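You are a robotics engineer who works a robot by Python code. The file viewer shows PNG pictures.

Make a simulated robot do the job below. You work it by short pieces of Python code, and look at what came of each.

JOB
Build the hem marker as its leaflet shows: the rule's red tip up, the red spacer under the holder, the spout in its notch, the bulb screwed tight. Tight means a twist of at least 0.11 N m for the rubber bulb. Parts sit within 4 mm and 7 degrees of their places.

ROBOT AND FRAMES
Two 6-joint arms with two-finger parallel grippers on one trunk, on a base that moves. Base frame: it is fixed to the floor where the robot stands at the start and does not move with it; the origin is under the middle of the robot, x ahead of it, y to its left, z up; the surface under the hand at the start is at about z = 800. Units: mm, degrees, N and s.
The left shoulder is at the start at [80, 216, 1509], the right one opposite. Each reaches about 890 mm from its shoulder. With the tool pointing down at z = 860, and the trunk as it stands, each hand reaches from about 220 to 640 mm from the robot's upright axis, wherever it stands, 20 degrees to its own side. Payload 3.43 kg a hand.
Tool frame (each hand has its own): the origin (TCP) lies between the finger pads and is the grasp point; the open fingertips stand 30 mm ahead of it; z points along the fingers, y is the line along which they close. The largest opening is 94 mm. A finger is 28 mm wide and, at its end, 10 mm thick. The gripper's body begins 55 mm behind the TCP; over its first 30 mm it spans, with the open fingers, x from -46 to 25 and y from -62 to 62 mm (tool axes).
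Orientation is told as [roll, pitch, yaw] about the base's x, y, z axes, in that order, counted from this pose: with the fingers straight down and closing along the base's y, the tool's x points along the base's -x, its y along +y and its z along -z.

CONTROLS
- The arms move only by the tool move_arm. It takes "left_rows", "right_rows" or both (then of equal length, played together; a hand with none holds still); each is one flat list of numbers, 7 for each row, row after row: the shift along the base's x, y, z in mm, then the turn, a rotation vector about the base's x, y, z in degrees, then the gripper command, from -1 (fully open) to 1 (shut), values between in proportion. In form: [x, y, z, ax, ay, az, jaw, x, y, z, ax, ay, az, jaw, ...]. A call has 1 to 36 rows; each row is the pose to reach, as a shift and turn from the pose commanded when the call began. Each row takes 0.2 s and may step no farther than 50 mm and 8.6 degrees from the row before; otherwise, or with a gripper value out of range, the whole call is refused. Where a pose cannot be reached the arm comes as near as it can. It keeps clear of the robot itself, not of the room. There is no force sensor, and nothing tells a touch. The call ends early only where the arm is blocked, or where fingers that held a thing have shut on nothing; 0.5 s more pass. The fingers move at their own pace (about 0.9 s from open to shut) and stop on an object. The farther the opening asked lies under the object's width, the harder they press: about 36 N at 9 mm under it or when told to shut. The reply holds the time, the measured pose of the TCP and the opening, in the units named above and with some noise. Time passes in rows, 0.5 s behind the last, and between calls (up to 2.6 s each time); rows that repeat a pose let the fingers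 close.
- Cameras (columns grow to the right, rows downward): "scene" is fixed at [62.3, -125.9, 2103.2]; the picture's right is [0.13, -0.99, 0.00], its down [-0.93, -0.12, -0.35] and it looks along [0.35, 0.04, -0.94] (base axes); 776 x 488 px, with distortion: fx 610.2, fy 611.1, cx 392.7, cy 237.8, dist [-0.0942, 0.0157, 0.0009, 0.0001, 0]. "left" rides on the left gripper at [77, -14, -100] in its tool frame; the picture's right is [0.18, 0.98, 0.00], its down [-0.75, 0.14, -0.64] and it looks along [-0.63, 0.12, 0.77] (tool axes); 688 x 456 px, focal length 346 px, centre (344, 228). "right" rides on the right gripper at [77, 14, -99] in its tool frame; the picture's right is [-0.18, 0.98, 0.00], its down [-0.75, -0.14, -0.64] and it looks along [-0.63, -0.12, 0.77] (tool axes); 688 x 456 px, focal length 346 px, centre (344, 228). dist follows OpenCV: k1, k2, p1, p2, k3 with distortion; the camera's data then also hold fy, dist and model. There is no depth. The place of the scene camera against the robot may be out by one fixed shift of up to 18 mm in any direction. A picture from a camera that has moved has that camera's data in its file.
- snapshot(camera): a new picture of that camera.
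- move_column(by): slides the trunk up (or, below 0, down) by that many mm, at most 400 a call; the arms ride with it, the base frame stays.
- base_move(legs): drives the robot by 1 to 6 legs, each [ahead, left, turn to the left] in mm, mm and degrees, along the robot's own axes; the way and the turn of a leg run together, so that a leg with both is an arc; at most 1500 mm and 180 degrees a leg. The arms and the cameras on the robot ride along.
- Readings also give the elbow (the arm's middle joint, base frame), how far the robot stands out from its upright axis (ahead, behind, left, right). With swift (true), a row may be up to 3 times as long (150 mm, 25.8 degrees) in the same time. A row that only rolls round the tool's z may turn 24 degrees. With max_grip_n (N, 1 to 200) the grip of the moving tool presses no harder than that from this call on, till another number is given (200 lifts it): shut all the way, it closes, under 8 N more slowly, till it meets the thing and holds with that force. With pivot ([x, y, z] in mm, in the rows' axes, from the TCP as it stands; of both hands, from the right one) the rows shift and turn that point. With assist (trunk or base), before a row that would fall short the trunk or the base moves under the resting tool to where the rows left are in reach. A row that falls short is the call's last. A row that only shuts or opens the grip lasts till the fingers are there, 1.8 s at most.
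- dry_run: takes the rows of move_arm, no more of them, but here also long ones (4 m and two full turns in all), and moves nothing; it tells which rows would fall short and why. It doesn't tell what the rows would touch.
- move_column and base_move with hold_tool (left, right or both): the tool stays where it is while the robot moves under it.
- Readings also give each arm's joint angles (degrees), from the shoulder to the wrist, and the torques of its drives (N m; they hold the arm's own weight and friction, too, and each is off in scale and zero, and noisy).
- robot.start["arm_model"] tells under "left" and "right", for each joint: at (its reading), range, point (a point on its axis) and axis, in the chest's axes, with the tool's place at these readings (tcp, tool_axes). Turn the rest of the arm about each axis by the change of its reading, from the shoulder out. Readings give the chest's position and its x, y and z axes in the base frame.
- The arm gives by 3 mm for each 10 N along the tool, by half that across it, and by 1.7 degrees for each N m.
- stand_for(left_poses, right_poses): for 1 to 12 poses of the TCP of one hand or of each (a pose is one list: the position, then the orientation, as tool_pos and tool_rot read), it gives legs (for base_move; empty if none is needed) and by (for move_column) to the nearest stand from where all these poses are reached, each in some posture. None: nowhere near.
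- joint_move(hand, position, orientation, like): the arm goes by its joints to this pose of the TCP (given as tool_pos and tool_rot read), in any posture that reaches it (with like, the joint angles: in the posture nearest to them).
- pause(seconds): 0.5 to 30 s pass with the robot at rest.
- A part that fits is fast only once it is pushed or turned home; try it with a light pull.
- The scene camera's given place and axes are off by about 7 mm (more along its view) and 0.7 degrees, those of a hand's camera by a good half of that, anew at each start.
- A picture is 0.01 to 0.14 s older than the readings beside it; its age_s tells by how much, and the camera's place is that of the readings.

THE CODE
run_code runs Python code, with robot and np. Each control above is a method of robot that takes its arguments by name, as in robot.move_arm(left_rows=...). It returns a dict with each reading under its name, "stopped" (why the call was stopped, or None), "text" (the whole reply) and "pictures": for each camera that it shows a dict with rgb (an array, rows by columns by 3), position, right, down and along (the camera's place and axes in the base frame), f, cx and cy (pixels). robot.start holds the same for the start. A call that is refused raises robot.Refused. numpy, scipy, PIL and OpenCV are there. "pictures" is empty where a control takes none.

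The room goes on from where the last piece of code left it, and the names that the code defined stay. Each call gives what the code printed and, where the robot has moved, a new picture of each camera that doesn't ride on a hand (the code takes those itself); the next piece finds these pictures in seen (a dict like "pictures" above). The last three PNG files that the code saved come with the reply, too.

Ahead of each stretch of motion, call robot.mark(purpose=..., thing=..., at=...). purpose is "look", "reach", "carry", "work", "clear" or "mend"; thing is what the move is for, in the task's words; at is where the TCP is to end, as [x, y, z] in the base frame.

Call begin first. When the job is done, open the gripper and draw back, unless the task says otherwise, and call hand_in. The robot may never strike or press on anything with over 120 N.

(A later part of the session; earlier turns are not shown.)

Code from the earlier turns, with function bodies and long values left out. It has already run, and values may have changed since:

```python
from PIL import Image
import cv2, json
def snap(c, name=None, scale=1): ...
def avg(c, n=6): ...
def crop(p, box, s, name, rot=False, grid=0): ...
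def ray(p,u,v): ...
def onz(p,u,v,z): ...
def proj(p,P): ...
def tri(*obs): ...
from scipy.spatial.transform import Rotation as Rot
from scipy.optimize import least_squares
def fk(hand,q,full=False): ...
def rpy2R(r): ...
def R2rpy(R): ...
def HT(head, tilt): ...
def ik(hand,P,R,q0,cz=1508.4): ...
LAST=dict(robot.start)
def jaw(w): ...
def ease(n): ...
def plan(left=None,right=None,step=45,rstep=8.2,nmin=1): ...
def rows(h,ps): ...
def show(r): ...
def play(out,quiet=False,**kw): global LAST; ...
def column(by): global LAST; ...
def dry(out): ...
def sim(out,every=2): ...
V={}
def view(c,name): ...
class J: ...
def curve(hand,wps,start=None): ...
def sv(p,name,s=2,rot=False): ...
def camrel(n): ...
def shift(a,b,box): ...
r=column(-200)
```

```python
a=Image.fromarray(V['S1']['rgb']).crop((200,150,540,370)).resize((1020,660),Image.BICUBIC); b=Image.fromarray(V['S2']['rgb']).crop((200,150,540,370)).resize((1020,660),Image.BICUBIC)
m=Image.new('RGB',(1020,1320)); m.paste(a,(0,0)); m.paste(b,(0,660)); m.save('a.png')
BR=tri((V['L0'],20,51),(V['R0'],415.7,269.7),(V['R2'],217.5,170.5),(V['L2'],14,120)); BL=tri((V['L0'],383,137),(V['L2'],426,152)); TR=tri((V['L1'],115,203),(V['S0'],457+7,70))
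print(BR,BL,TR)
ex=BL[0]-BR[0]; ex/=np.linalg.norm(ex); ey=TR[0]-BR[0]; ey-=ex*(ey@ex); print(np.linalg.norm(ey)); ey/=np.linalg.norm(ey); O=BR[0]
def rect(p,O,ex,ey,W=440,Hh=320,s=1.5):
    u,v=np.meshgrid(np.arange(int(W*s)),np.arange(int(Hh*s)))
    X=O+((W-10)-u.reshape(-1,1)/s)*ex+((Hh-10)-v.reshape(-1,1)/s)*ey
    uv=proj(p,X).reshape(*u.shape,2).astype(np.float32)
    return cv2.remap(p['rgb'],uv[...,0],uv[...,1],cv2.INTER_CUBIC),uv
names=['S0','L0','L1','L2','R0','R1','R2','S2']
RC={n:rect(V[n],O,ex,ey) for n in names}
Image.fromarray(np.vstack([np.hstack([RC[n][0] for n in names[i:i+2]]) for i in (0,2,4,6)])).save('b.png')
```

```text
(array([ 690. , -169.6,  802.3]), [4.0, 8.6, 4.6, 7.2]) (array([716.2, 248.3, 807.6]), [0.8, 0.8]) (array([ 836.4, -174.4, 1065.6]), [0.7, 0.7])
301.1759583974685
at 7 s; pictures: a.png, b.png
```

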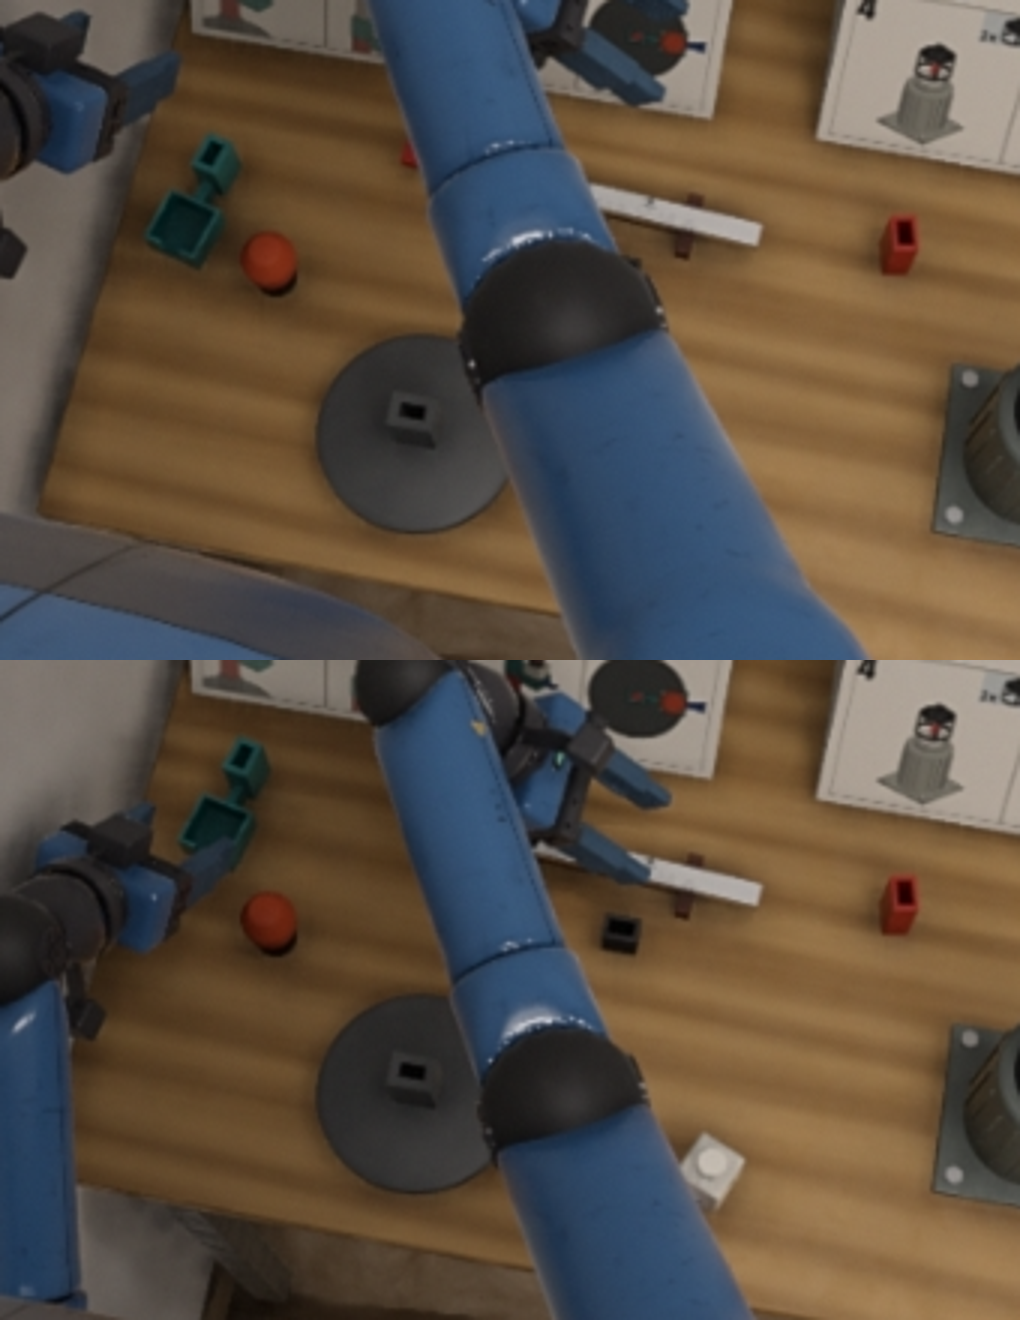

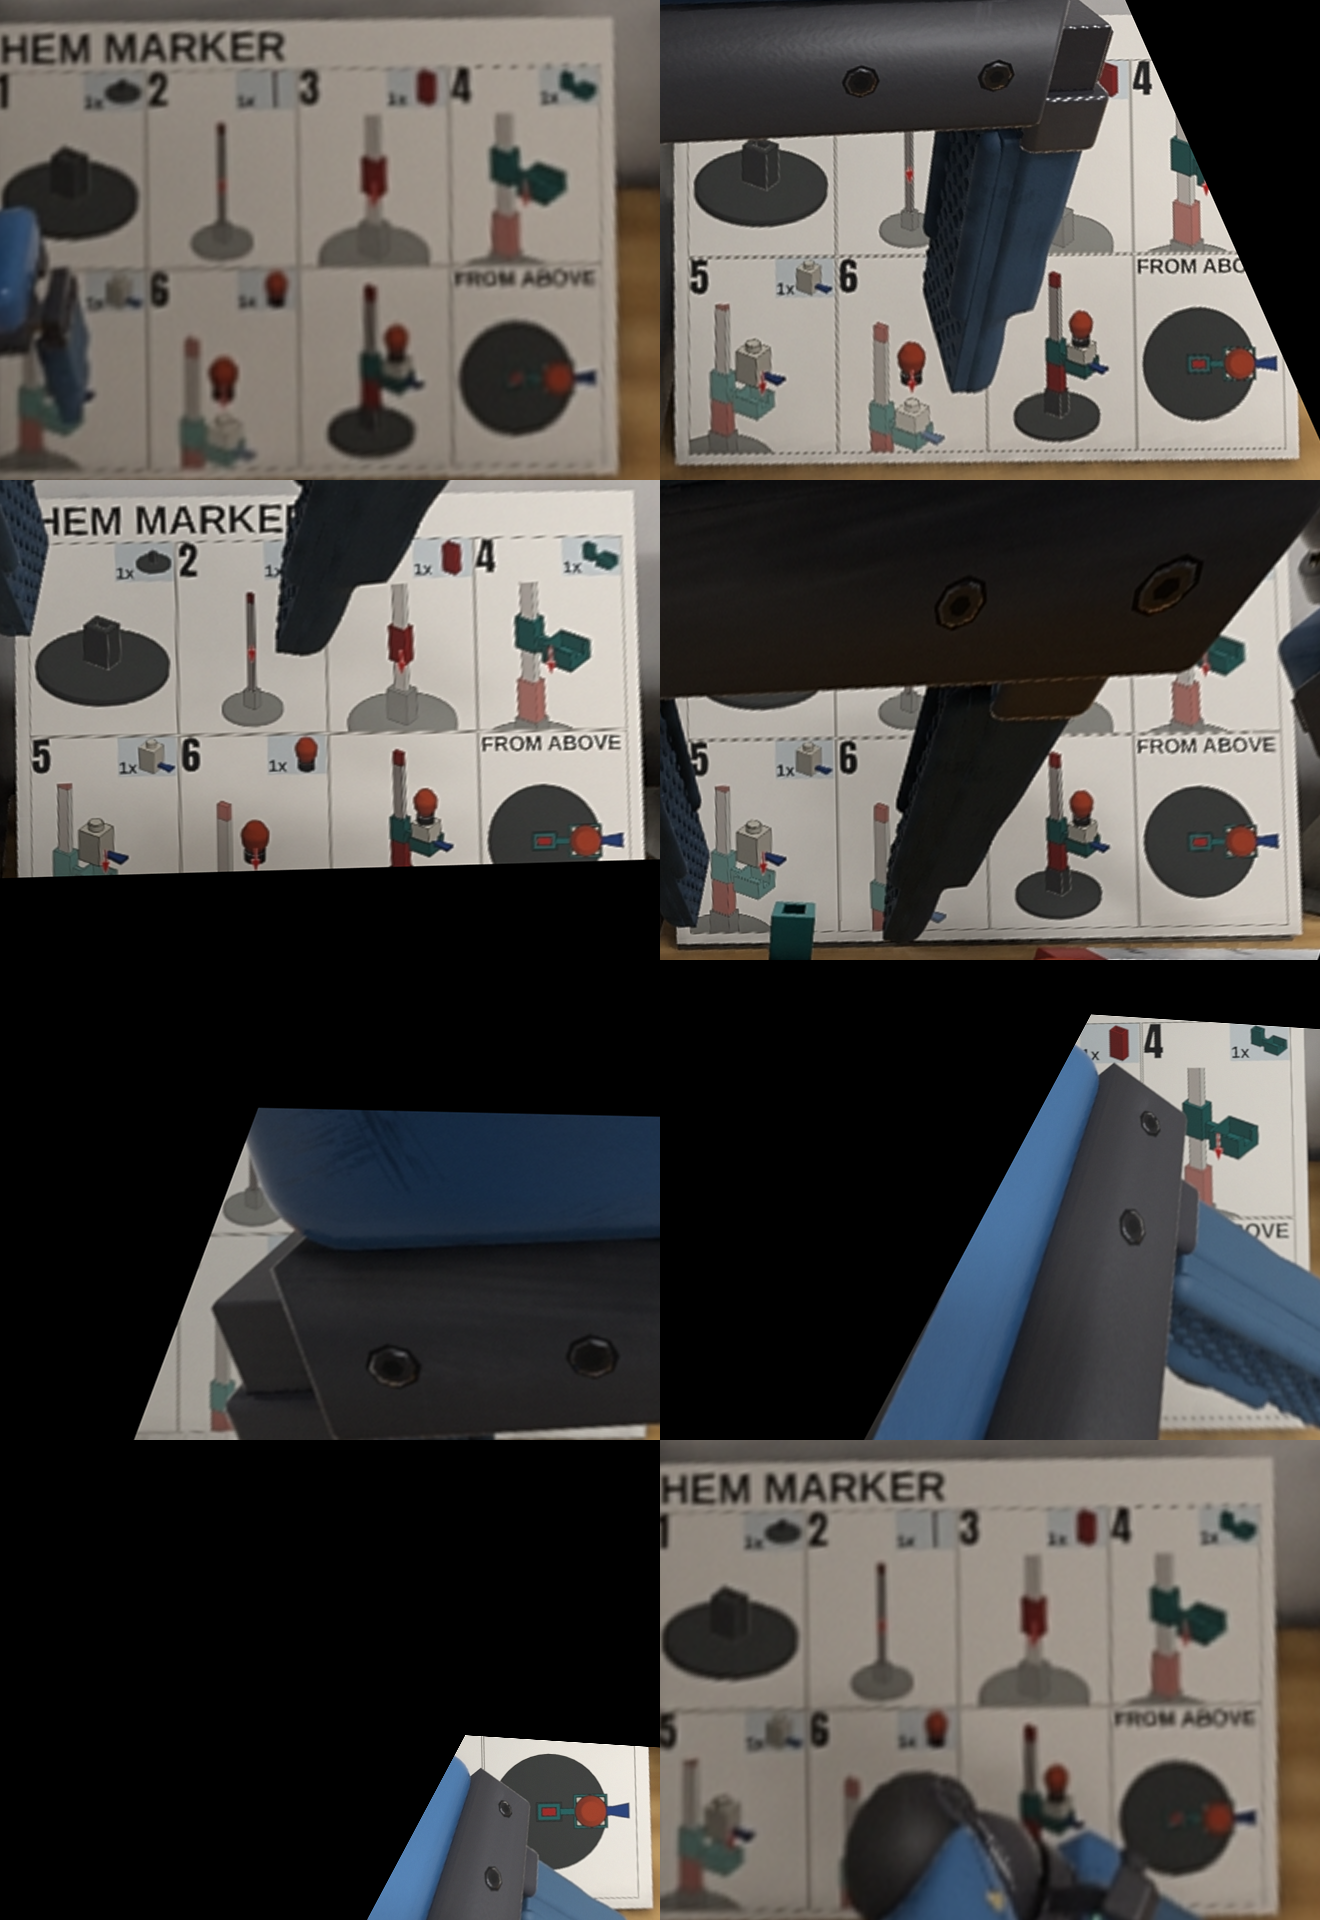

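```python
from scipy.ndimage import map_coordinates, gaussian_filter
from PIL import ImageDraw
def ncc(A,B,c,guess,h=16,sr=14):
    x,y=int(c[0]),int(c[1]); gx,gy=int(x+guess[0]),int(y+guess[1])
    if min(x,y)<h or x+h>=A.shape[1] or y+h>=A.shape[0]: return None
    Bp=cv2.copyMakeBorder(B,80,80,80,80,cv2.BORDER_CONSTANT)
    T=A[y-h:y+h+1,x-h:x+h+1]; W=Bp[gy+80-h-sr:gy+80+h+sr+1,gx+80-h-sr:gx+80+h+sr+1]
    m=cv2.matchTemplate(W,T,cv2.TM_CCOEFF_NORMED); j,i=np.unravel_index(m.argmax(),m.shape)
    if not(0<i<2*sr and 0<j<2*sr): return None
    dx=.5*(m[j,i-1]-m[j,i+1])/(m[j,i-1]-2*m[j,i]+m[j,i+1]); dy=.5*(m[j-1,i]-m[j+1,i])/(m[j-1,i]-2*m[j,i]+m[j+1,i])
    return gx+i-sr+dx, gy+j-sr+dy, m[j,i]
OBS={}
G={n:cv2.GaussianBlur(RC[n][0].astype(np.float32),(0,0),0.5 if n[0]=='S' else 1.8) for n in names}
off={'S0':(-30,10),'S2':(-30,10),'L0':(0,0),'L1':(0,0),'L2':(0,0),'R0':(0,0),'R1':(8,8),'R2':(10,12)}
feat={'L1':[(100,155),(152,85),(188,78),(250,125),(252,222),(400,165),(450,78),(485,78),(600,78),(528,148),(570,172),(530,215),(510,263),(590,263),(40,280),(155,280),(190,278),(305,275),(400,285),(425,322),(255,355),(97,355),(545,355),(587,355),(80,40),(160,40),(240,40),(526,112)],
'L2':[(397,405),(540,362),(582,362),(610,362),(395,355),(430,358),(95,398),(62,385),(62,420)]}
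for ref,fs in feat.items():
    for k,c in enumerate(fs):
        o={}
        for n in names:
            r=(c[0],c[1],1) if n==ref else ncc(G[ref],G[n],c,off[n])
            if r and r[2]>0.93:
                o[n]=tuple(float(map_coordinates(RC[n][1][...,i],[[r[1]],[r[0]]],order=1)[0]) for i in (0,1))
        if len(o)>1: OBS[f'lf{ref}{k}']=o
        print(ref,c,list(o))
def montage(items,name,h=12,s=10,cols=6):
    ims=[]
    for it in items:
        n,u,v=it[:3]; x0,y0=int(round(u))-h,int(round(v))-h
        rgb=V[n]['rgb']
        im=Image.fromarray(rgb).crop((x0,y0,x0+2*h+1,y0+2*h+1)); a=np.array(im).astype(float)
        a=255*(a/max(a.max(),1))**0.7
        im=Image.fromarray(a.astype(np.uint8)).resize(((2*h+1)*s,)*2,Image.BICUBIC); d=ImageDraw.Draw(im)
        X,Y=(u-x0+.5)*s,(v-y0+.5)*s
        d.line([(X-6,Y),(X+6,Y)],fill=(255,0,255)); d.line([(X,Y-6),(X,Y+6)],fill=(255,0,255)); d.text((3,3),f"{n} {u:.1f},{v:.1f} {it[3] if len(it)>3 else ''}",fill=(0,255,0)); ims.append(im)
    W=ims[0].width; m=Image.new('RGB',(W*cols,W*((len(ims)+cols-1)//cols)))
    for i,im in enumerate(ims): m.paste(im,(i%cols*W,i//cols*W))
    m.save(name+'.png')
MAN={'rule_bn':{'R0':(374.5,222.3),'R1':(369.8,143.8),'R2':(351,42),'S1':(454,225.3)},
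'rule_bf':{'R0':(374.7,234.8),'R1':(355,146.3),'R2':(322.5,48),'S1':(454,225.3)},
'rule_tn':{'L0':(230.5,23),'R0':(630.3,212),'S0':(333.2,203.8)},'rule_tf':{'L0':(228.5,42.5),'R0':(623.8,223.8),'S0':(335.2,196.6)},
'lfBR':{'L0':(19.5,51),'R0':(415.7,269.7),'R2':(217.7,170.5),'L2':(14,120)},
'lfBL':{'L0':(383,137),'L2':(426,152.5)},
'l2BL':{'R0':(355.5,274.5),'R1':(284.3,143),'R2':(199,55)},
'sp_b':{'R0':(291,220.5),'R1':(351.3,75.5)},
'sp_t1':{'R0':(270.3,255),'R1':(340.3,37.5)},'sp_t2':{'R0':(296,267.5),'R1':(318.7,47.5)}}
MAN['rule_bn']['S1']=(452.3,232)
montage([(n,*uv,k) for k,o in MAN.items() for n,uv in o.items()],'a')
crop(V['R2'],(220,110,480,300),5.5,'b',grid=10)
p=dict(V['L2']); p['rgb']=(255*(p['rgb']/255.)**0.55).astype(np.uint8); crop(p,(220,25,470,290),5,'c',grid=10)
```

```text
L1 (100, 155) ['S0', 'L0', 'L1', 'S2']
L1 (152, 85) ['S0', 'L1', 'S2']
L1 (188, 78) ['S0', 'L1', 'S2']
L1 (250, 125) ['S0', 'L1', 'S2']
L1 (252, 222) ['S0', 'L1', 'S2']
L1 (400, 165) ['S0', 'L1', 'S2']
L1 (450, 78) ['S0', 'L1', 'R1', 'S2']
L1 (485, 78) ['S0', 'L1', 'R1', 'S2']
L1 (600, 78) ['S0', 'L1', 'R1', 'S2']
L1 (528, 148) ['S0', 'L1', 'S2']
L1 (570, 172) ['S0', 'L1', 'L2', 'R1', 'S2']
L1 (530, 215) ['S0', 'L0', 'L1', 'L2', 'S2']
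L1 (510, 263) ['L0', 'L1', 'L2']
L1 (590, 263) ['L1', 'L2']
L1 (40, 280) ['L0', 'L1']
L1 (155, 280) ['S0', 'L0', 'L1', 'L2', 'S2']
L1 (190, 278) ['S0', 'L0', 'L1', 'L2', 'S2']
L1 (305, 275) ['S0', 'L1', 'S2']
L1 (400, 285) ['S0', 'L1', 'S2']
L1 (425, 322) ['S0', 'L0', 'L1', 'L2', 'S2']
L1 (255, 355) ['S0', 'L0', 'L1']
L1 (97, 355) ['L0', 'L1', 'L2', 'S2']
L1 (545, 355) ['L0', 'L1', 'L2', 'R2']
L1 (587, 355) ['S0', 'L0', 'L1', 'L2', 'R2', 'S2']
L1 (80, 40) ['S0', 'L1', 'S2']
L1 (160, 40) ['S0', 'L1', 'S2']
L1 (240, 40) ['S0', 'L1', 'S2']
L1 (526, 112) ['S0', 'L1', 'R1', 'S2']
L2 (397, 405) ['S0', 'L0', 'L2']
L2 (540, 362) ['L0', 'L1', 'L2', 'R2']
L2 (582, 362) ['S0', 'L0', 'L1', 'L2', 'R2', 'S2']
L2 (610, 362) ['S0', 'L1', 'L2', 'R2', 'S2']
L2 (395, 355) ['S0', 'L0', 'L1', 'L2', 'S2']
L2 (430, 358) ['S0', 'L0', 'L1', 'L2', 'S2']
L2 (95, 398) ['L0', 'L2', 'S2']
L2 (62, 385) ['L2']
L2 (62, 420) ['S0', 'L0', 'L2', 'S2']
at 7 s; pictures: a.png, b.png, c.png
```

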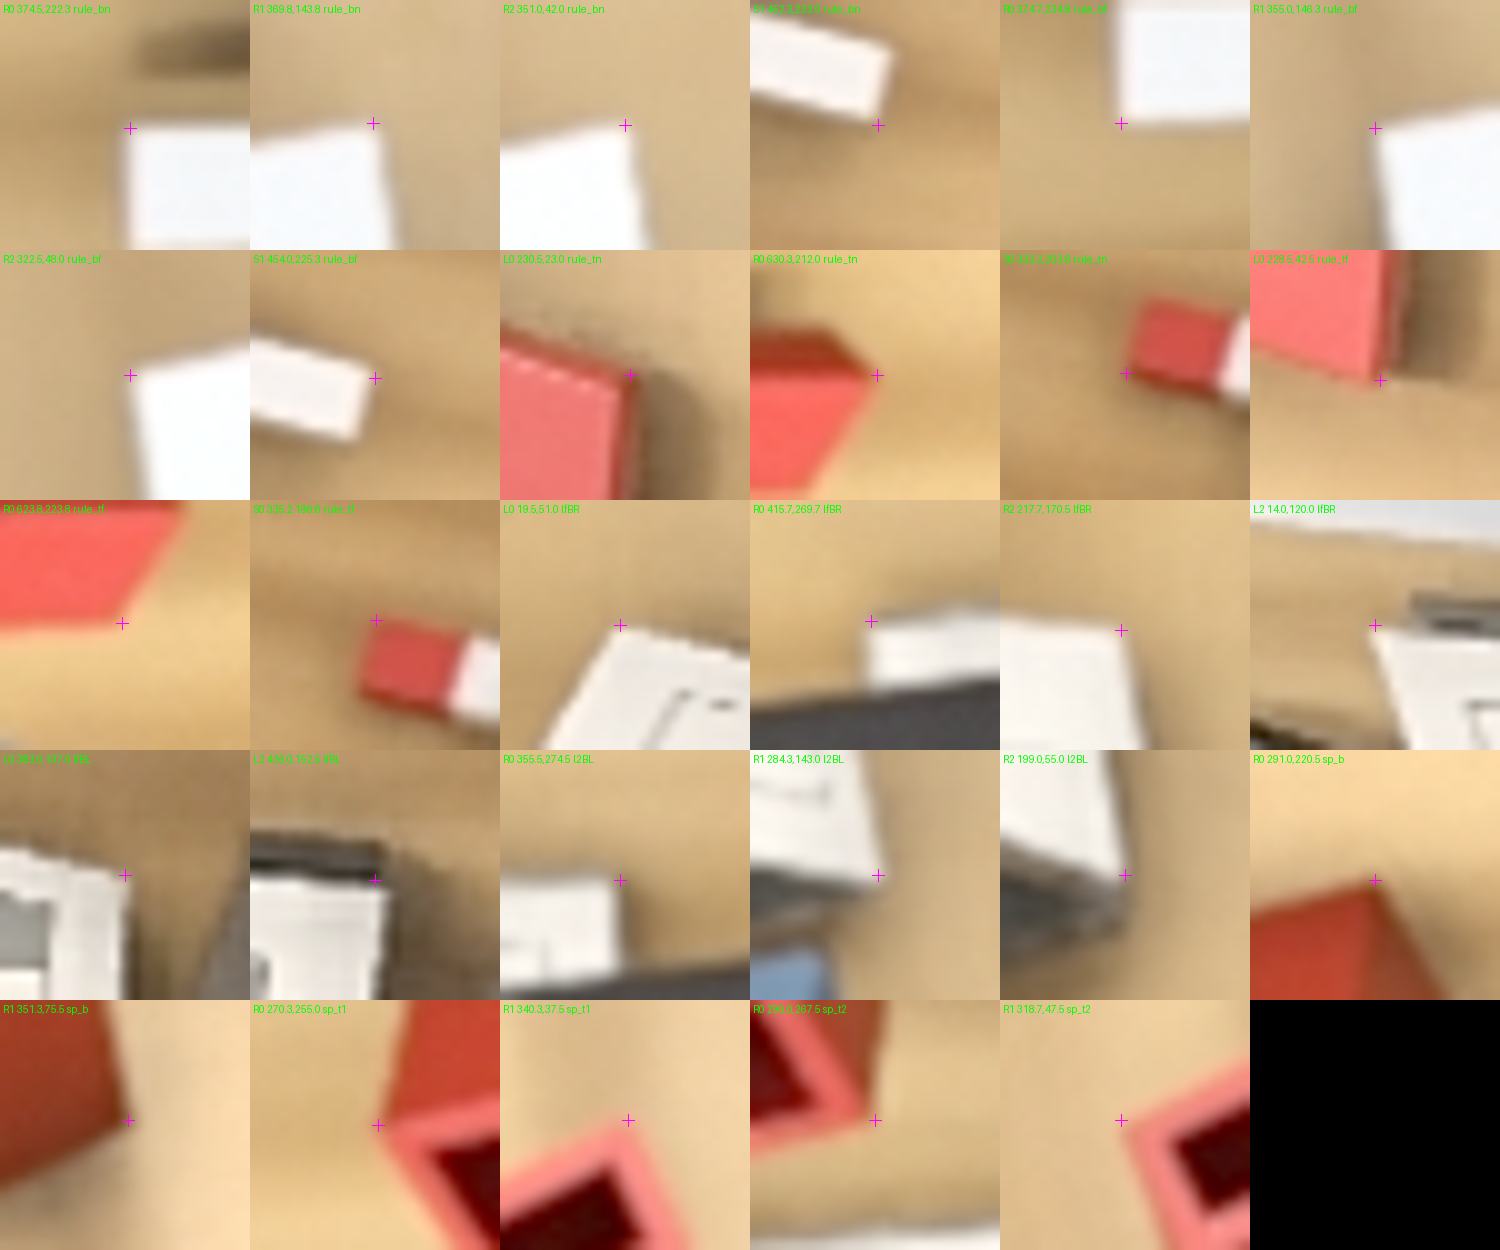

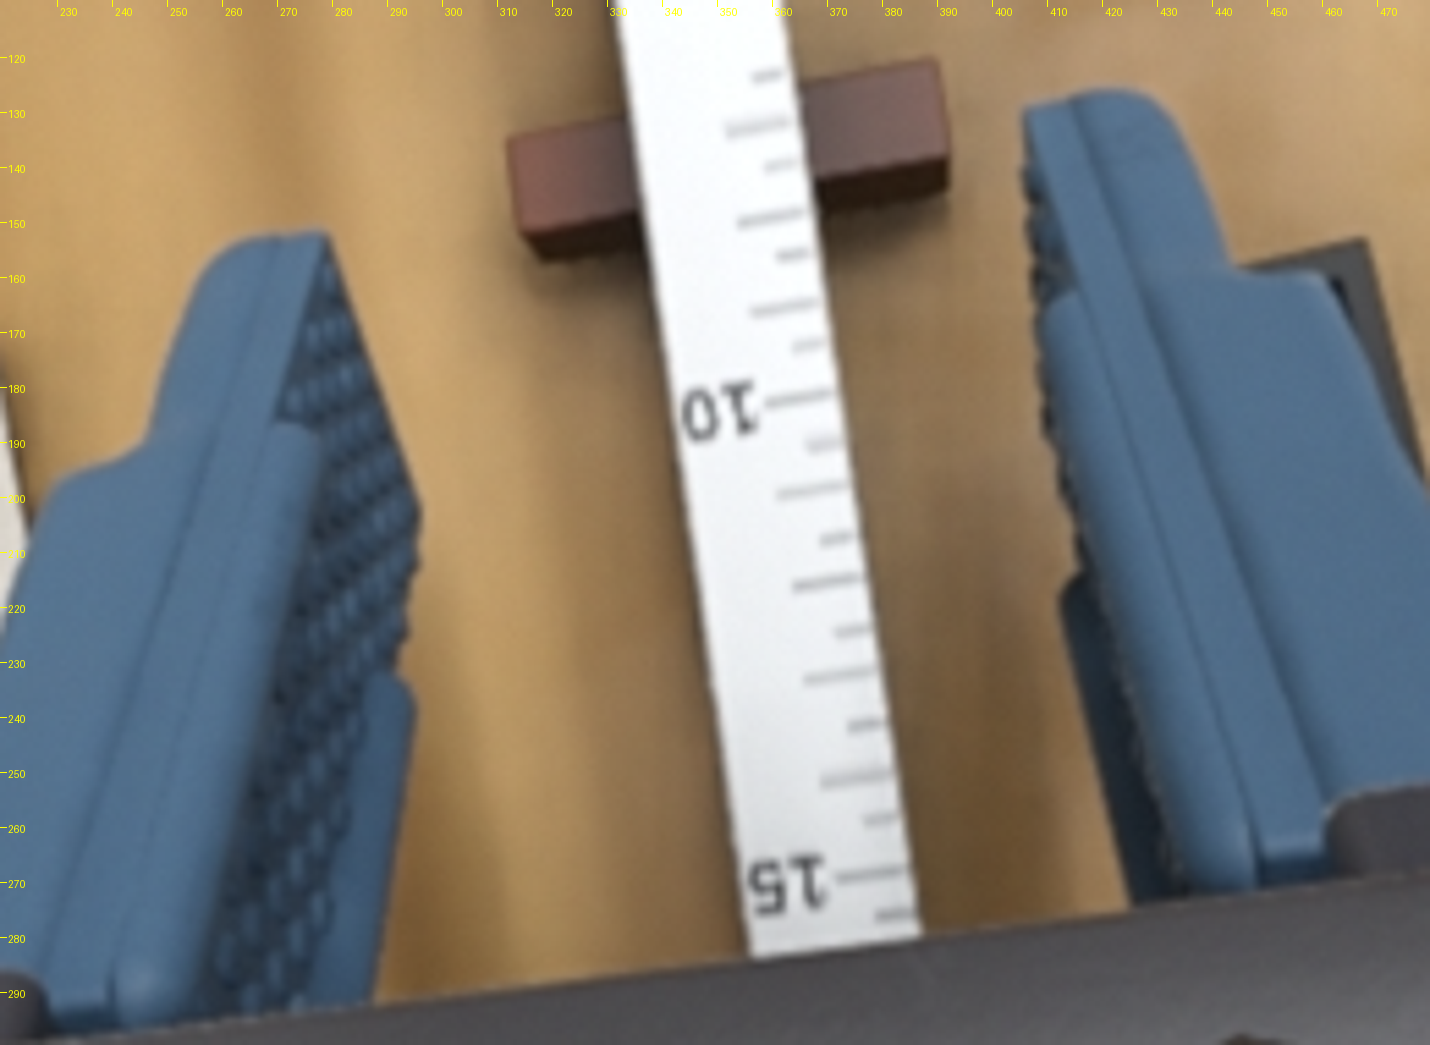

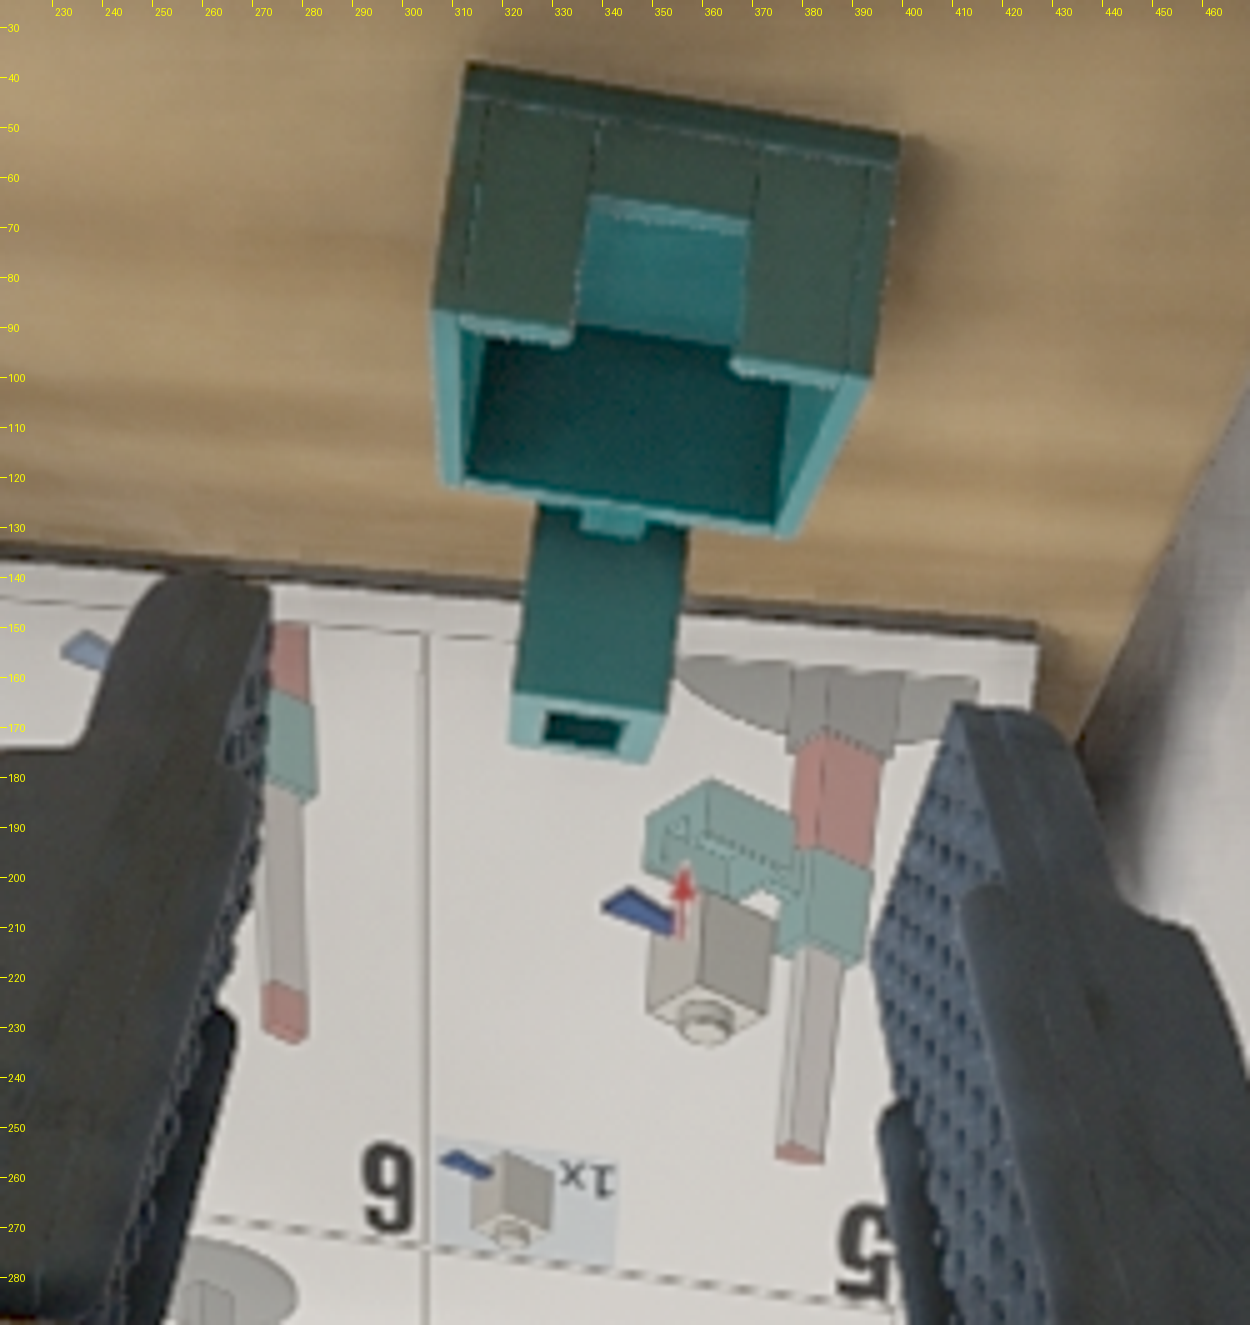

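```python
MAN['rule_tn']['L0']=(229.3,24.6); MAN['rule_tf']['L0']=(227.7,42.7); MAN['rule_tn']['S0']=(333.3,203.6); MAN['rule_tf']['S0']=(334.8,196.4)
MAN['rule_bn']['R0']=(374.2,221.8); MAN['rule_bn']['R1']=(370,143.8); MAN['rule_bn']['R2']=(351.3,42); MAN['rule_bn']['S1']=(452.1,231.7); MAN['rule_bf']['S1']=(453.8,224.6)
MAN['lfBR']['L2']=(13.3,120.4); MAN['lfBR']['R0']=(415.1,270); MAN['lfBL']['L2']=(427,153.3); MAN['lfBL']['L0']=(383.2,137.2); MAN['lfBR']['L0']=(19.2,51.2); MAN['lfBR']['R2']=(217.9,170.4)
MAN['l2BL']['R0']=(355,274.2); MAN['sp_t2']['R0']=(295.5,267.3); MAN['sp_t2']['R1']=(318.8,48.3)
# (view,u,v,sx,sy,width)
TIPS=[('R2',279.2,151.6,1,-1,50.9),('R2',296.2,202,-1,-1,50.9),('R2',405.5,129,1,1,50.9),('R0',230.5,160.3,1,-1,93.7),('R0',252.5,210,-1,-1,93.7),('R0',460.5,119.5,1,1,93.7),
('L2',273.7,142.5,1,-1,56.4),('L2',410.2,164.6,1,1,56.4),('L2',394,213,-1,1,56.4),('L0',226.7,134.5,1,-1,94.1),('L0',453.3,172,1,1,94.1),('L0',432,219.5,-1,1,94.1)]
SCR={'R2':[(132,344.5),(217,334.5),(448,309),(555,297)],'L1':[(133.5,318.3),(236,328.5),(460.3,352.3),(543.8,360.5)]}
montage([t[:3] for t in TIPS]+[(n,*uv) for n in SCR for uv in SCR[n]],'a',h=17,s=7)
```

```text
at 7 s; pictures: a.png
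```

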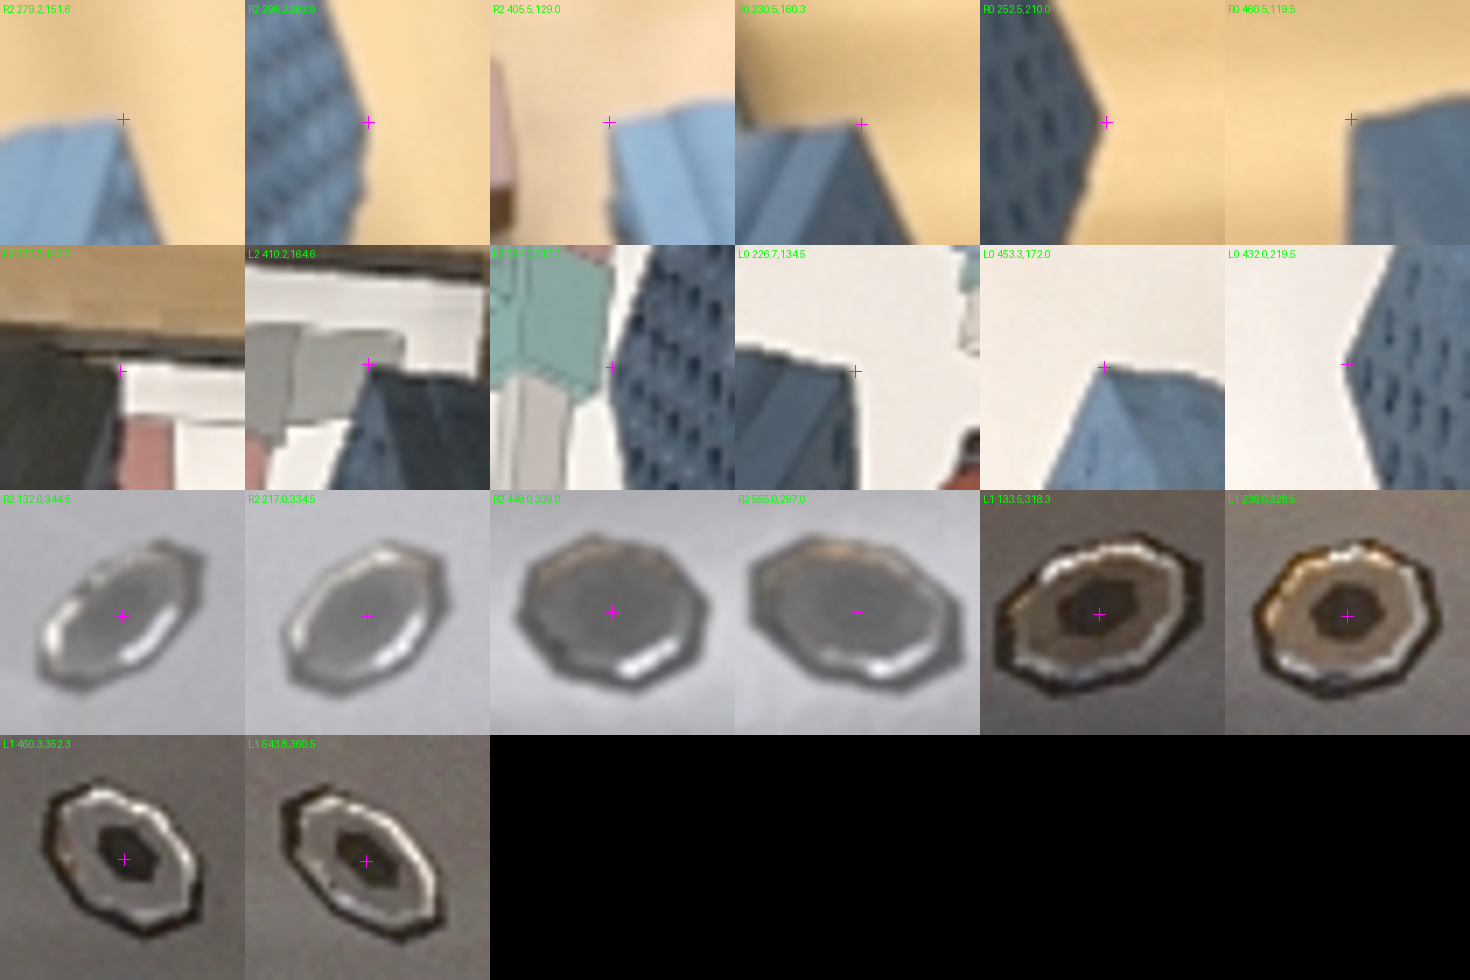

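```python
SCR['L1']=[(133.4,318.4),(236,329),(460.1,352.2),(543.3,360.8)]; SCR['R2']=[(131.7,344.5),(216.8,334.8),(448,309.2),(554.8,297.2)]
OBS.update(MAN)
for k,o in OBS.items():
    if 'S0' in o and 'S2' in o: o['S0']=tuple((np.array(o['S0'])+o.pop('S2'))/2)
def Rcam(p): return Rot.from_matrix(np.c_[p['right'],p['down'],p['along']]).as_matrix()
NOM={}
for h,ns in (('left',['L0','L1','L2']),('right',['R0','R1','R2'])):
    t=np.mean([V[n]['read'][1].T@(V[n]['position']-V[n]['read'][0]) for n in ns],0)
    given=np.array([77,-14,-100.] if h=='left' else [77,14,-99.])
    NOM[h]=(np.clip(t,given-.4,given+.4),Rot.from_matrix([V[n]['read'][1].T@Rcam(V[n]) for n in ns]).mean().as_matrix())
def rv(d): return Rot.from_rotvec(np.radians(d)).as_matrix()
def toolpose(n):
    p=V[n]; t,Rc=NOM[p['cam']]
    R=Rot.from_matrix([p['read'][1],Rcam(p)@Rc.T]).mean().as_matrix()
    return (p['read'][0]+p['fk'][0]*0+p['position']-R@t)/2,R
def mk(p,pos,R):
    q={k:p[k] for k in ('rgb','f','cx','cy','fy','dist') if k in p}; q.update(position=pos,right=R[:,0],down=R[:,1],along=R[:,2]); return q
CAL={}; C={}; TP={}; PT={}
def BA(extra=None,verbose=True):
    vs=sorted({n for o in OBS.values() for n in o if n[0]!='S'}); ks=list(OBS)
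    tp={n:toolpose(n) for n in vs}
    X0=np.array([PT[k] if k in PT else tri(*[(C.get(n,V[n]),*uv) for n,uv in OBS[k].items()])[0] for k in ks])
    byv={}
    for i,k in enumerate(ks):
        for n,uv in OBS[k].items(): byv.setdefault(n,[]).append((i,*uv))
    byv={n:np.array(a) for n,a in byv.items()}
    g0=np.array([13,30,0,22,18,36,-62.])
    Rs=Rcam(V['S0'])
    def un(x):
        cal={h:(NOM[h][0]+x[i*6:i*6+3],NOM[h][1]@rv(x[i*6+3:i*6+6])) for i,h in enumerate(('left','right'))}
        cal['scene']=(V['S0']['position']+x[12:15],Rs@rv(x[15:18])); g=g0+x[18:25]
        d=x[25:25+6*len(vs)].reshape(-1,6); T={n:(tp[n][0]+d[i,:3],rv(d[i,3:])@tp[n][1]) for i,n in enumerate(vs)}
        cams={n:(mk(V[n],*cal['scene']) if n[0]=='S' else mk(V[n],T[n][0]+T[n][1]@cal[V[n]['cam']][0],T[n][1]@cal[V[n]['cam']][1])) for n in byv}
        return cal,g,d,T,cams,X0+x[25+6*len(vs):].reshape(-1,3)
    def f(x,det=False):
        cal,g,d,T,cams,X=un(x); r=[]; D={}
        for n,a in byv.items():
            e=proj(cams[n],X[a[:,0].astype(int)])-a[:,1:]; r.append(e.ravel()/0.35); D[n]=e
        et=np.array([proj(mk(V[n],*cal[V[n]['cam']]),[sx*g[0],sy*(w+g[2])/2,g[1]])[0]-(u,v) for n,u,v,sx,sy,w in TIPS]); r.append(et.ravel()/0.7)
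        es=np.array([proj(mk(V[n],*cal[V[n]['cam']]),[[g[3],y,g[6]] for y in (-g[5],-g[4],g[4],g[5])])-SCR[n] for n in SCR]); r.append(es.ravel()/0.5)
        r+= [x[:12]/np.tile([3,3,3,.4,.4,.4],2), x[12:18]/[15,15,15,.8,.8,.8], x[18:25]/[2,.7,1,20,20,20,20], (d/[.55,.55,.55,.08,.08,.08]).ravel()]
        if extra: r.append(np.array(extra(dict(zip(ks,X)))))
        return (D,et,es) if det else np.concatenate(r)
    s=least_squares(f,np.zeros(25+6*len(vs)+X0.size),loss='soft_l1',f_scale=2,x_scale='jac',max_nfev=40)
    cal,g,d,T,cams,X=un(s.x); CAL.update(cal); C.update(cams); TP.update(T); PT.update(zip(ks,X))
    if verbose:
        sd=np.sqrt(np.diag(np.linalg.pinv(s.jac.T@s.jac)))
        with np.printoptions(precision=2):
            print('cost',s.cost,len(s.fun),len(s.x)); print(s.x[:18].reshape(3,6)); print('sd',sd[:18].reshape(3,6)); print('g',g); print(dict(zip(vs,d)))
            D,et,es=f(s.x,True); print({n:round(float(np.sqrt((e**2).mean())),2) for n,e in D.items()}); print(et.ravel(),es.ravel())
            for n,e in D.items():
                for a,ee in zip(byv[n],e):
                    if np.abs(ee).max()>0.9: print('  out',n,ks[int(a[0])],ee)
BA(lambda P:[(P['rule_bn'][2]-P[k][2])/.2 for k in ('rule_bf','rule_tn','rule_tf')])
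for k in MAN: print(k,PT[k])
```

```text
cost 112.06882366856154 382 199
[[ 3.82  2.74 -0.3   0.04 -0.43  0.16]
 [-0.5  -1.09 -1.66 -0.67  0.21  0.17]
 [ 3.49 -8.39 -6.44  0.13  0.36  0.38]]
sd [[0.53 0.25 0.66 0.12 0.09 0.06]
 [0.48 0.27 0.69 0.1  0.1  0.07]
 [6.27 5.32 3.68 0.28 0.22 0.11]]
g [ 13.29  29.79   1.29  23.97  21.46  39.14 -63.63]
{'L0': array([ 0.1 , -0.07,  0.19, -0.02, -0.01, -0.  ]), 'L1': array([-0.02,  0.38, -0.18,  0.03,  0.02,  0.03]), 'L2': array([-0.44, -0.09, -0.07,  0.01,  0.01, -0.06]), 'R0': array([ 0.4 ,  0.24,  0.34, -0.02, -0.07, -0.01]), 'R1': array([-0.16, -0.35, -0.34,  0.02,  0.03, -0.02]), 'R2': array([ 0.1 , -0.09,  0.08, -0.03, -0.  ,  0.02])}
{'S0': 0.11, 'L0': 0.09, 'L1': 0.04, 'R1': 0.86, 'L2': 0.09, 'S2': 0.08, 'R2': 0.1, 'R0': 2.8, 'S1': 0.07}
[ 0.   -0.29  0.38  0.12 -0.2   0.3   0.05 -0.5   0.22 -1.06 -0.2   0.2
  0.12 -0.02  0.64  0.33  0.03  0.81 -0.4   0.2  -0.25 -0.16  0.17 -0.1 ] [-0.05  0.11  0.01  0.26 -0.01 -0.08 -0.02 -0.06  0.06  0.02 -0.07 -0.01
 -0.09 -0.11  0.05 -0.11]
  out R1 sp_t2 [0.47 3.97]
  out R0 sp_t2 [-11.78   0.78]
rule_bn [ 580.2 -212.   822.5]
rule_bf [ 597.9 -214.4  822.6]
rule_tn [617.8  64.3 822.5]
rule_tf [634.7  62.6 822.6]
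lfBR [ 688.8 -168.9  803.9]
lfBL [715.6 250.1 805.2]
l2BL [ 681.5 -251.2  804.8]
sp_b [ 577.7 -310.5  799.8]
sp_t1 [ 579.6 -328.2  852.8]
sp_t2 [ 606.6 -322.2  848.9]
at 7 s; pictures: none, as the robot has not moved
```

```python
OBS['sp_t2']['R0']=(280.6,271.3); PT.pop('sp_t2')
EX=lambda P:[(P['rule_bn'][2]-P[k][2])/.2 for k in ('rule_bf','rule_tn','rule_tf')]
BA(EX)
for k in MAN: print(k,PT[k])
def cam(n):
    if n in C: return C[n]
    p=V[n]
    if p['cam']=='scene': return mk(p,*CAL['scene'])
    P,R=toolpose(n); t,Rc=CAL[p['cam']]; return mk(p,P+R@t,R@Rc)
def tcam(n): return mk(V[n],*CAL[V[n]['cam']])
def edgepts(p,A,B,sr=2.5,t0=0.0,t1=1.0,gap=2.0):
    a,b=proj(p,[A+(B-A)*t0,A+(B-A)*t1]); L=np.linalg.norm(b-a)
    if L<2*gap+.5: return np.zeros((0,2))
    d=(b-a)/L; nn=np.array([-d[1],d[0]]); ss=np.linspace(gap,L-gap,int(min(25,max(2,(L-2*gap)/2.5)))); o=np.arange(-sr-1,sr+1.01,.125); out=[]
    if '_f' not in p: p['_f']=[gaussian_filter(p['rgb'][...,i].astype(float),0.6) for i in range(3)]
    for s_ in ss:
        c=a+d*s_
        if not(2<c[0]<p['rgb'].shape[1]-3 and 2<c[1]<p['rgb'].shape[0]-3): continue
        Q=c+o[:,None,None]*nn+np.array([-1,0,1])[None,:,None]*d*.8
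        pr=np.array([map_coordinates(f,[Q[...,1],Q[...,0]],order=1,mode='nearest').mean(1) for f in p['_f']])
        g=np.linalg.norm(pr[:,8:]-pr[:,:-8],axis=0); oo=o[4:-4]; g=gaussian_filter(g,3,mode='nearest')
        pk=[i for i in range(3,len(g)-3) if g[i]>=g[i-1] and g[i]>g[i+1] and g[i]>2.5]
        if not pk: continue
        i=max(pk,key=lambda i:g[i]*np.exp(-.5*(oo[i]/sr)**2)); off=oo[i]+.125*.5*(g[i-1]-g[i+1])/(g[i-1]-2*g[i]+g[i+1])
        out.append(c+off*nn)
    return np.array(out).reshape(-1,2)
def fit(model,x0,sig,cams,srs=(3,2,1.5),draw=None,s=8,pr=True,gamma=0.65):
    # model(dict)-> {view:[(A,B[,t0,t1])]}
    ks=[k for k in x0 if sig.get(k,0)>0]; x=dict(x0)
    for sr in srs:
        M=model(x); E={n:[edgepts(cams[n],np.array(e[0]),np.array(e[1]),sr,*e[2:]) for e in es] for n,es in M.items()}
        def f(v):
            y=dict(x0); y.update(zip(ks,v)); r=[]
            for n,es in model(y).items():
                for e,q in zip(es,E[n]):
                    a,b=proj(cams[n],[e[0],e[1]]); d=(b-a)/np.linalg.norm(b-a); r.append(((q-a)@[-d[1],d[0]])/0.3/max(1,len(q)/5)**.5)
            return np.concatenate(r+[[(y[k]-x0[k])/sig[k] for k in ks]])
        so=least_squares(f,[x[k] for k in ks],loss='soft_l1',f_scale=.7); x.update(zip(ks,map(float,so.x)))
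    sd=np.sqrt(np.diag(np.linalg.pinv(so.jac.T@so.jac)))
    if pr: print(' '.join(f'{k}={x[k]:.2f}±{e:.2f}' for k,e in zip(ks,sd)),'| rms',round(float(np.sqrt((so.fun**2).mean())),2))
    if draw: overlay(model(x),cams,draw,E,gamma=gamma)
    return x
def overlay(M,cams,name,E=None,size=720,gamma=.65,m=10):
    ims=[]
    for n,es in M.items():
        p=cams[n]; segs=[proj(p,[np.array(e[0])+(np.array(e[1])-e[0])*t for t in (e[2:4] if len(e)>2 else (0,1))]) for e in es]; U=np.vstack(segs)
        c=(U.min(0)+U.max(0))/2; h=int((U.max(0)-U.min(0)).max()/2+m); x0,y0=int(c[0])-h,int(c[1])-h; s=size/(2*h)
        im=Image.fromarray((255*(p['rgb']/255.)**gamma).astype(np.uint8)).crop((x0,y0,x0+2*h,y0+2*h)).resize((size,size),Image.BICUBIC); d=ImageDraw.Draw(im)
        T=lambda q:((q[0]-x0+.5)*s,(q[1]-y0+.5)*s)
        for sg in segs: d.line([T(sg[0]),T(sg[1])],fill=(255,0,255))
        if E:
            for q in np.vstack(E[n]): X,Y=T(q); d.ellipse([X-1,Y-1,X+1,Y+1],fill=(0,255,0))
        d.text((3,3),f'{n} x0={x0} y0={y0} s={s:.2f}',fill=(255,255,0)); ims.append(im)
    cols=min(2,len(ims)); mm=Image.new('RGB',(size*cols,size*((len(ims)+cols-1)//cols)))
    for i,im in enumerate(ims): mm.paste(im,(i%cols*size,i//cols*size))
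    mm.save(name+'.png')
def frame(x):
    R=rv([x.get('rx',0),x.get('ry',0),0])@rv([0,0,x['yaw']]); o=np.array([x['x'],x['y'],x['z']])
    return lambda *p: o+R@np.array(p,float)
def rectE(F,cx,a,b,z):
    c=[F(cx+sx*a/2,sy*b/2,z) for sx,sy in ((-1,-1),(1,-1),(1,1),(-1,1))]; return [(c[i],c[(i+1)%4]) for i in range(4)]   # -y,+x,+y,-x sides
def rule_m(x):
    F=frame(x); e=rectE(F,x['L']/2,x['L'],x['w'],0); a=e[0]; b=e[2][::-1]
    return {'R2':[(*a,0,.47),(*b,0,.47),e[3]],'R1':[(*a,0,.5),(*b,0,.5),e[3]],'R0':[(*a,0,.35),(*b,0,.35),e[3],(*a,.85,1),(*b,.88,1),e[1]],'L0':[(*a,.78,1),(*b,.65,1),e[1]]}
RU=fit(rule_m,dict(x=589,y=-213.2,z=822.5,yaw=82.3,L=280,w=17.6),dict(x=5,y=5,z=5,yaw=3,L=5,w=2),C,draw='a')
print('ticks',onz(C['R2'],365,181.8,RU['z']),onz(C['R2'],378,268.5,RU['z']))
print('holder cup bottom',onz(C['L2'],313,36.8,800),onz(C['L2'],399.7,51.2,800),'hole',tri((C['L2'],336.5,170.7),(C['S2'],281.3,182.3)))
print('old hole',tri((C['S0'],270.3,200.5),(C['L0'],371,33.9)))
print('socket',tri((C['R0'],670,33.7),(C['S0'],345.5,282.3)))
print('bulb top',tri((C['L2'],137,100),(C['S2'],287.7,233.3)))
```

```text
cost 25.659663447725908 382 199
[[ 3.68  2.77 -0.35  0.09 -0.43  0.16]
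 [-0.64 -1.14 -1.71 -0.6   0.22  0.17]
 [ 4.31 -8.64 -5.55  0.08  0.35  0.38]]
sd [[0.53 0.25 0.66 0.12 0.09 0.06]
 [0.48 0.26 0.69 0.1  0.1  0.07]
 [6.27 5.33 3.67 0.28 0.22 0.11]]
g [ 13.28  29.79   1.28  23.98  21.42  39.05 -63.7 ]
{'L0': array([ 0.13, -0.08,  0.2 , -0.01, -0.01, -0.  ]), 'L1': array([-0.03,  0.4 , -0.16,  0.02,  0.02,  0.04]), 'L2': array([-0.52, -0.07, -0.07,  0.  ,  0.01, -0.06]), 'R0': array([ 0.59,  0.2 ,  0.13, -0.  , -0.07, -0.02]), 'R1': array([-0.17, -0.32, -0.18,  0.01,  0.03, -0.02]), 'R2': array([ 0.  , -0.1 ,  0.09, -0.02,  0.  ,  0.01])}
{'S0': 0.11, 'L0': 0.09, 'L1': 0.03, 'R1': 0.13, 'L2': 0.09, 'S2': 0.08, 'R2': 0.1, 'R0': 0.32, 'S1': 0.06}
[ 0.   -0.27  0.35  0.14 -0.23  0.32  0.04 -0.47  0.18 -1.02 -0.23  0.22
  0.11 -0.05  0.62  0.3   0.02  0.79 -0.41  0.16 -0.26 -0.17  0.17 -0.11] [-0.07  0.17  0.03  0.29  0.01 -0.11 -0.03 -0.12  0.08 -0.01 -0.06 -0.02
 -0.1  -0.08  0.04 -0.07]
rule_bn [ 580.  -212.2  822.5]
rule_bf [ 597.7 -214.5  822.6]
rule_tn [617.6  64.2 822.4]
rule_tf [634.5  62.5 822.5]
lfBR [ 688.7 -169.   803.7]
lfBL [715.4 250.1 805.1]
l2BL [ 681.4 -251.4  804.6]
sp_b [ 577.4 -310.6  800. ]
sp_t1 [ 579.3 -328.3  852.9]
sp_t2 [ 605.6 -324.5  853.6]
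x=588.79±0.07 y=-213.15±0.11 z=822.88±0.14 yaw=82.30±0.03 L=278.86±0.19 w=17.76±0.09 | rms 0.4
ticks [ 595.5 -128.   822.9] [602.2 -77.9 822.9]
holder cup bottom [569.1 189.4 800. ] [580.6 230.9 800. ] hole (array([646.4, 188.3, 843.8]), [1.8, 1.8])
old hole (array([597.2, 203.5, 844. ]), [0.7, 0.7])
socket (array([423. ,   4.2, 860.2]), [0.4, 0.4])
bulb top (array([519.2, 146.3, 858.4]), [0.4, 0.4])
at 7 s; pictures: a.png
```

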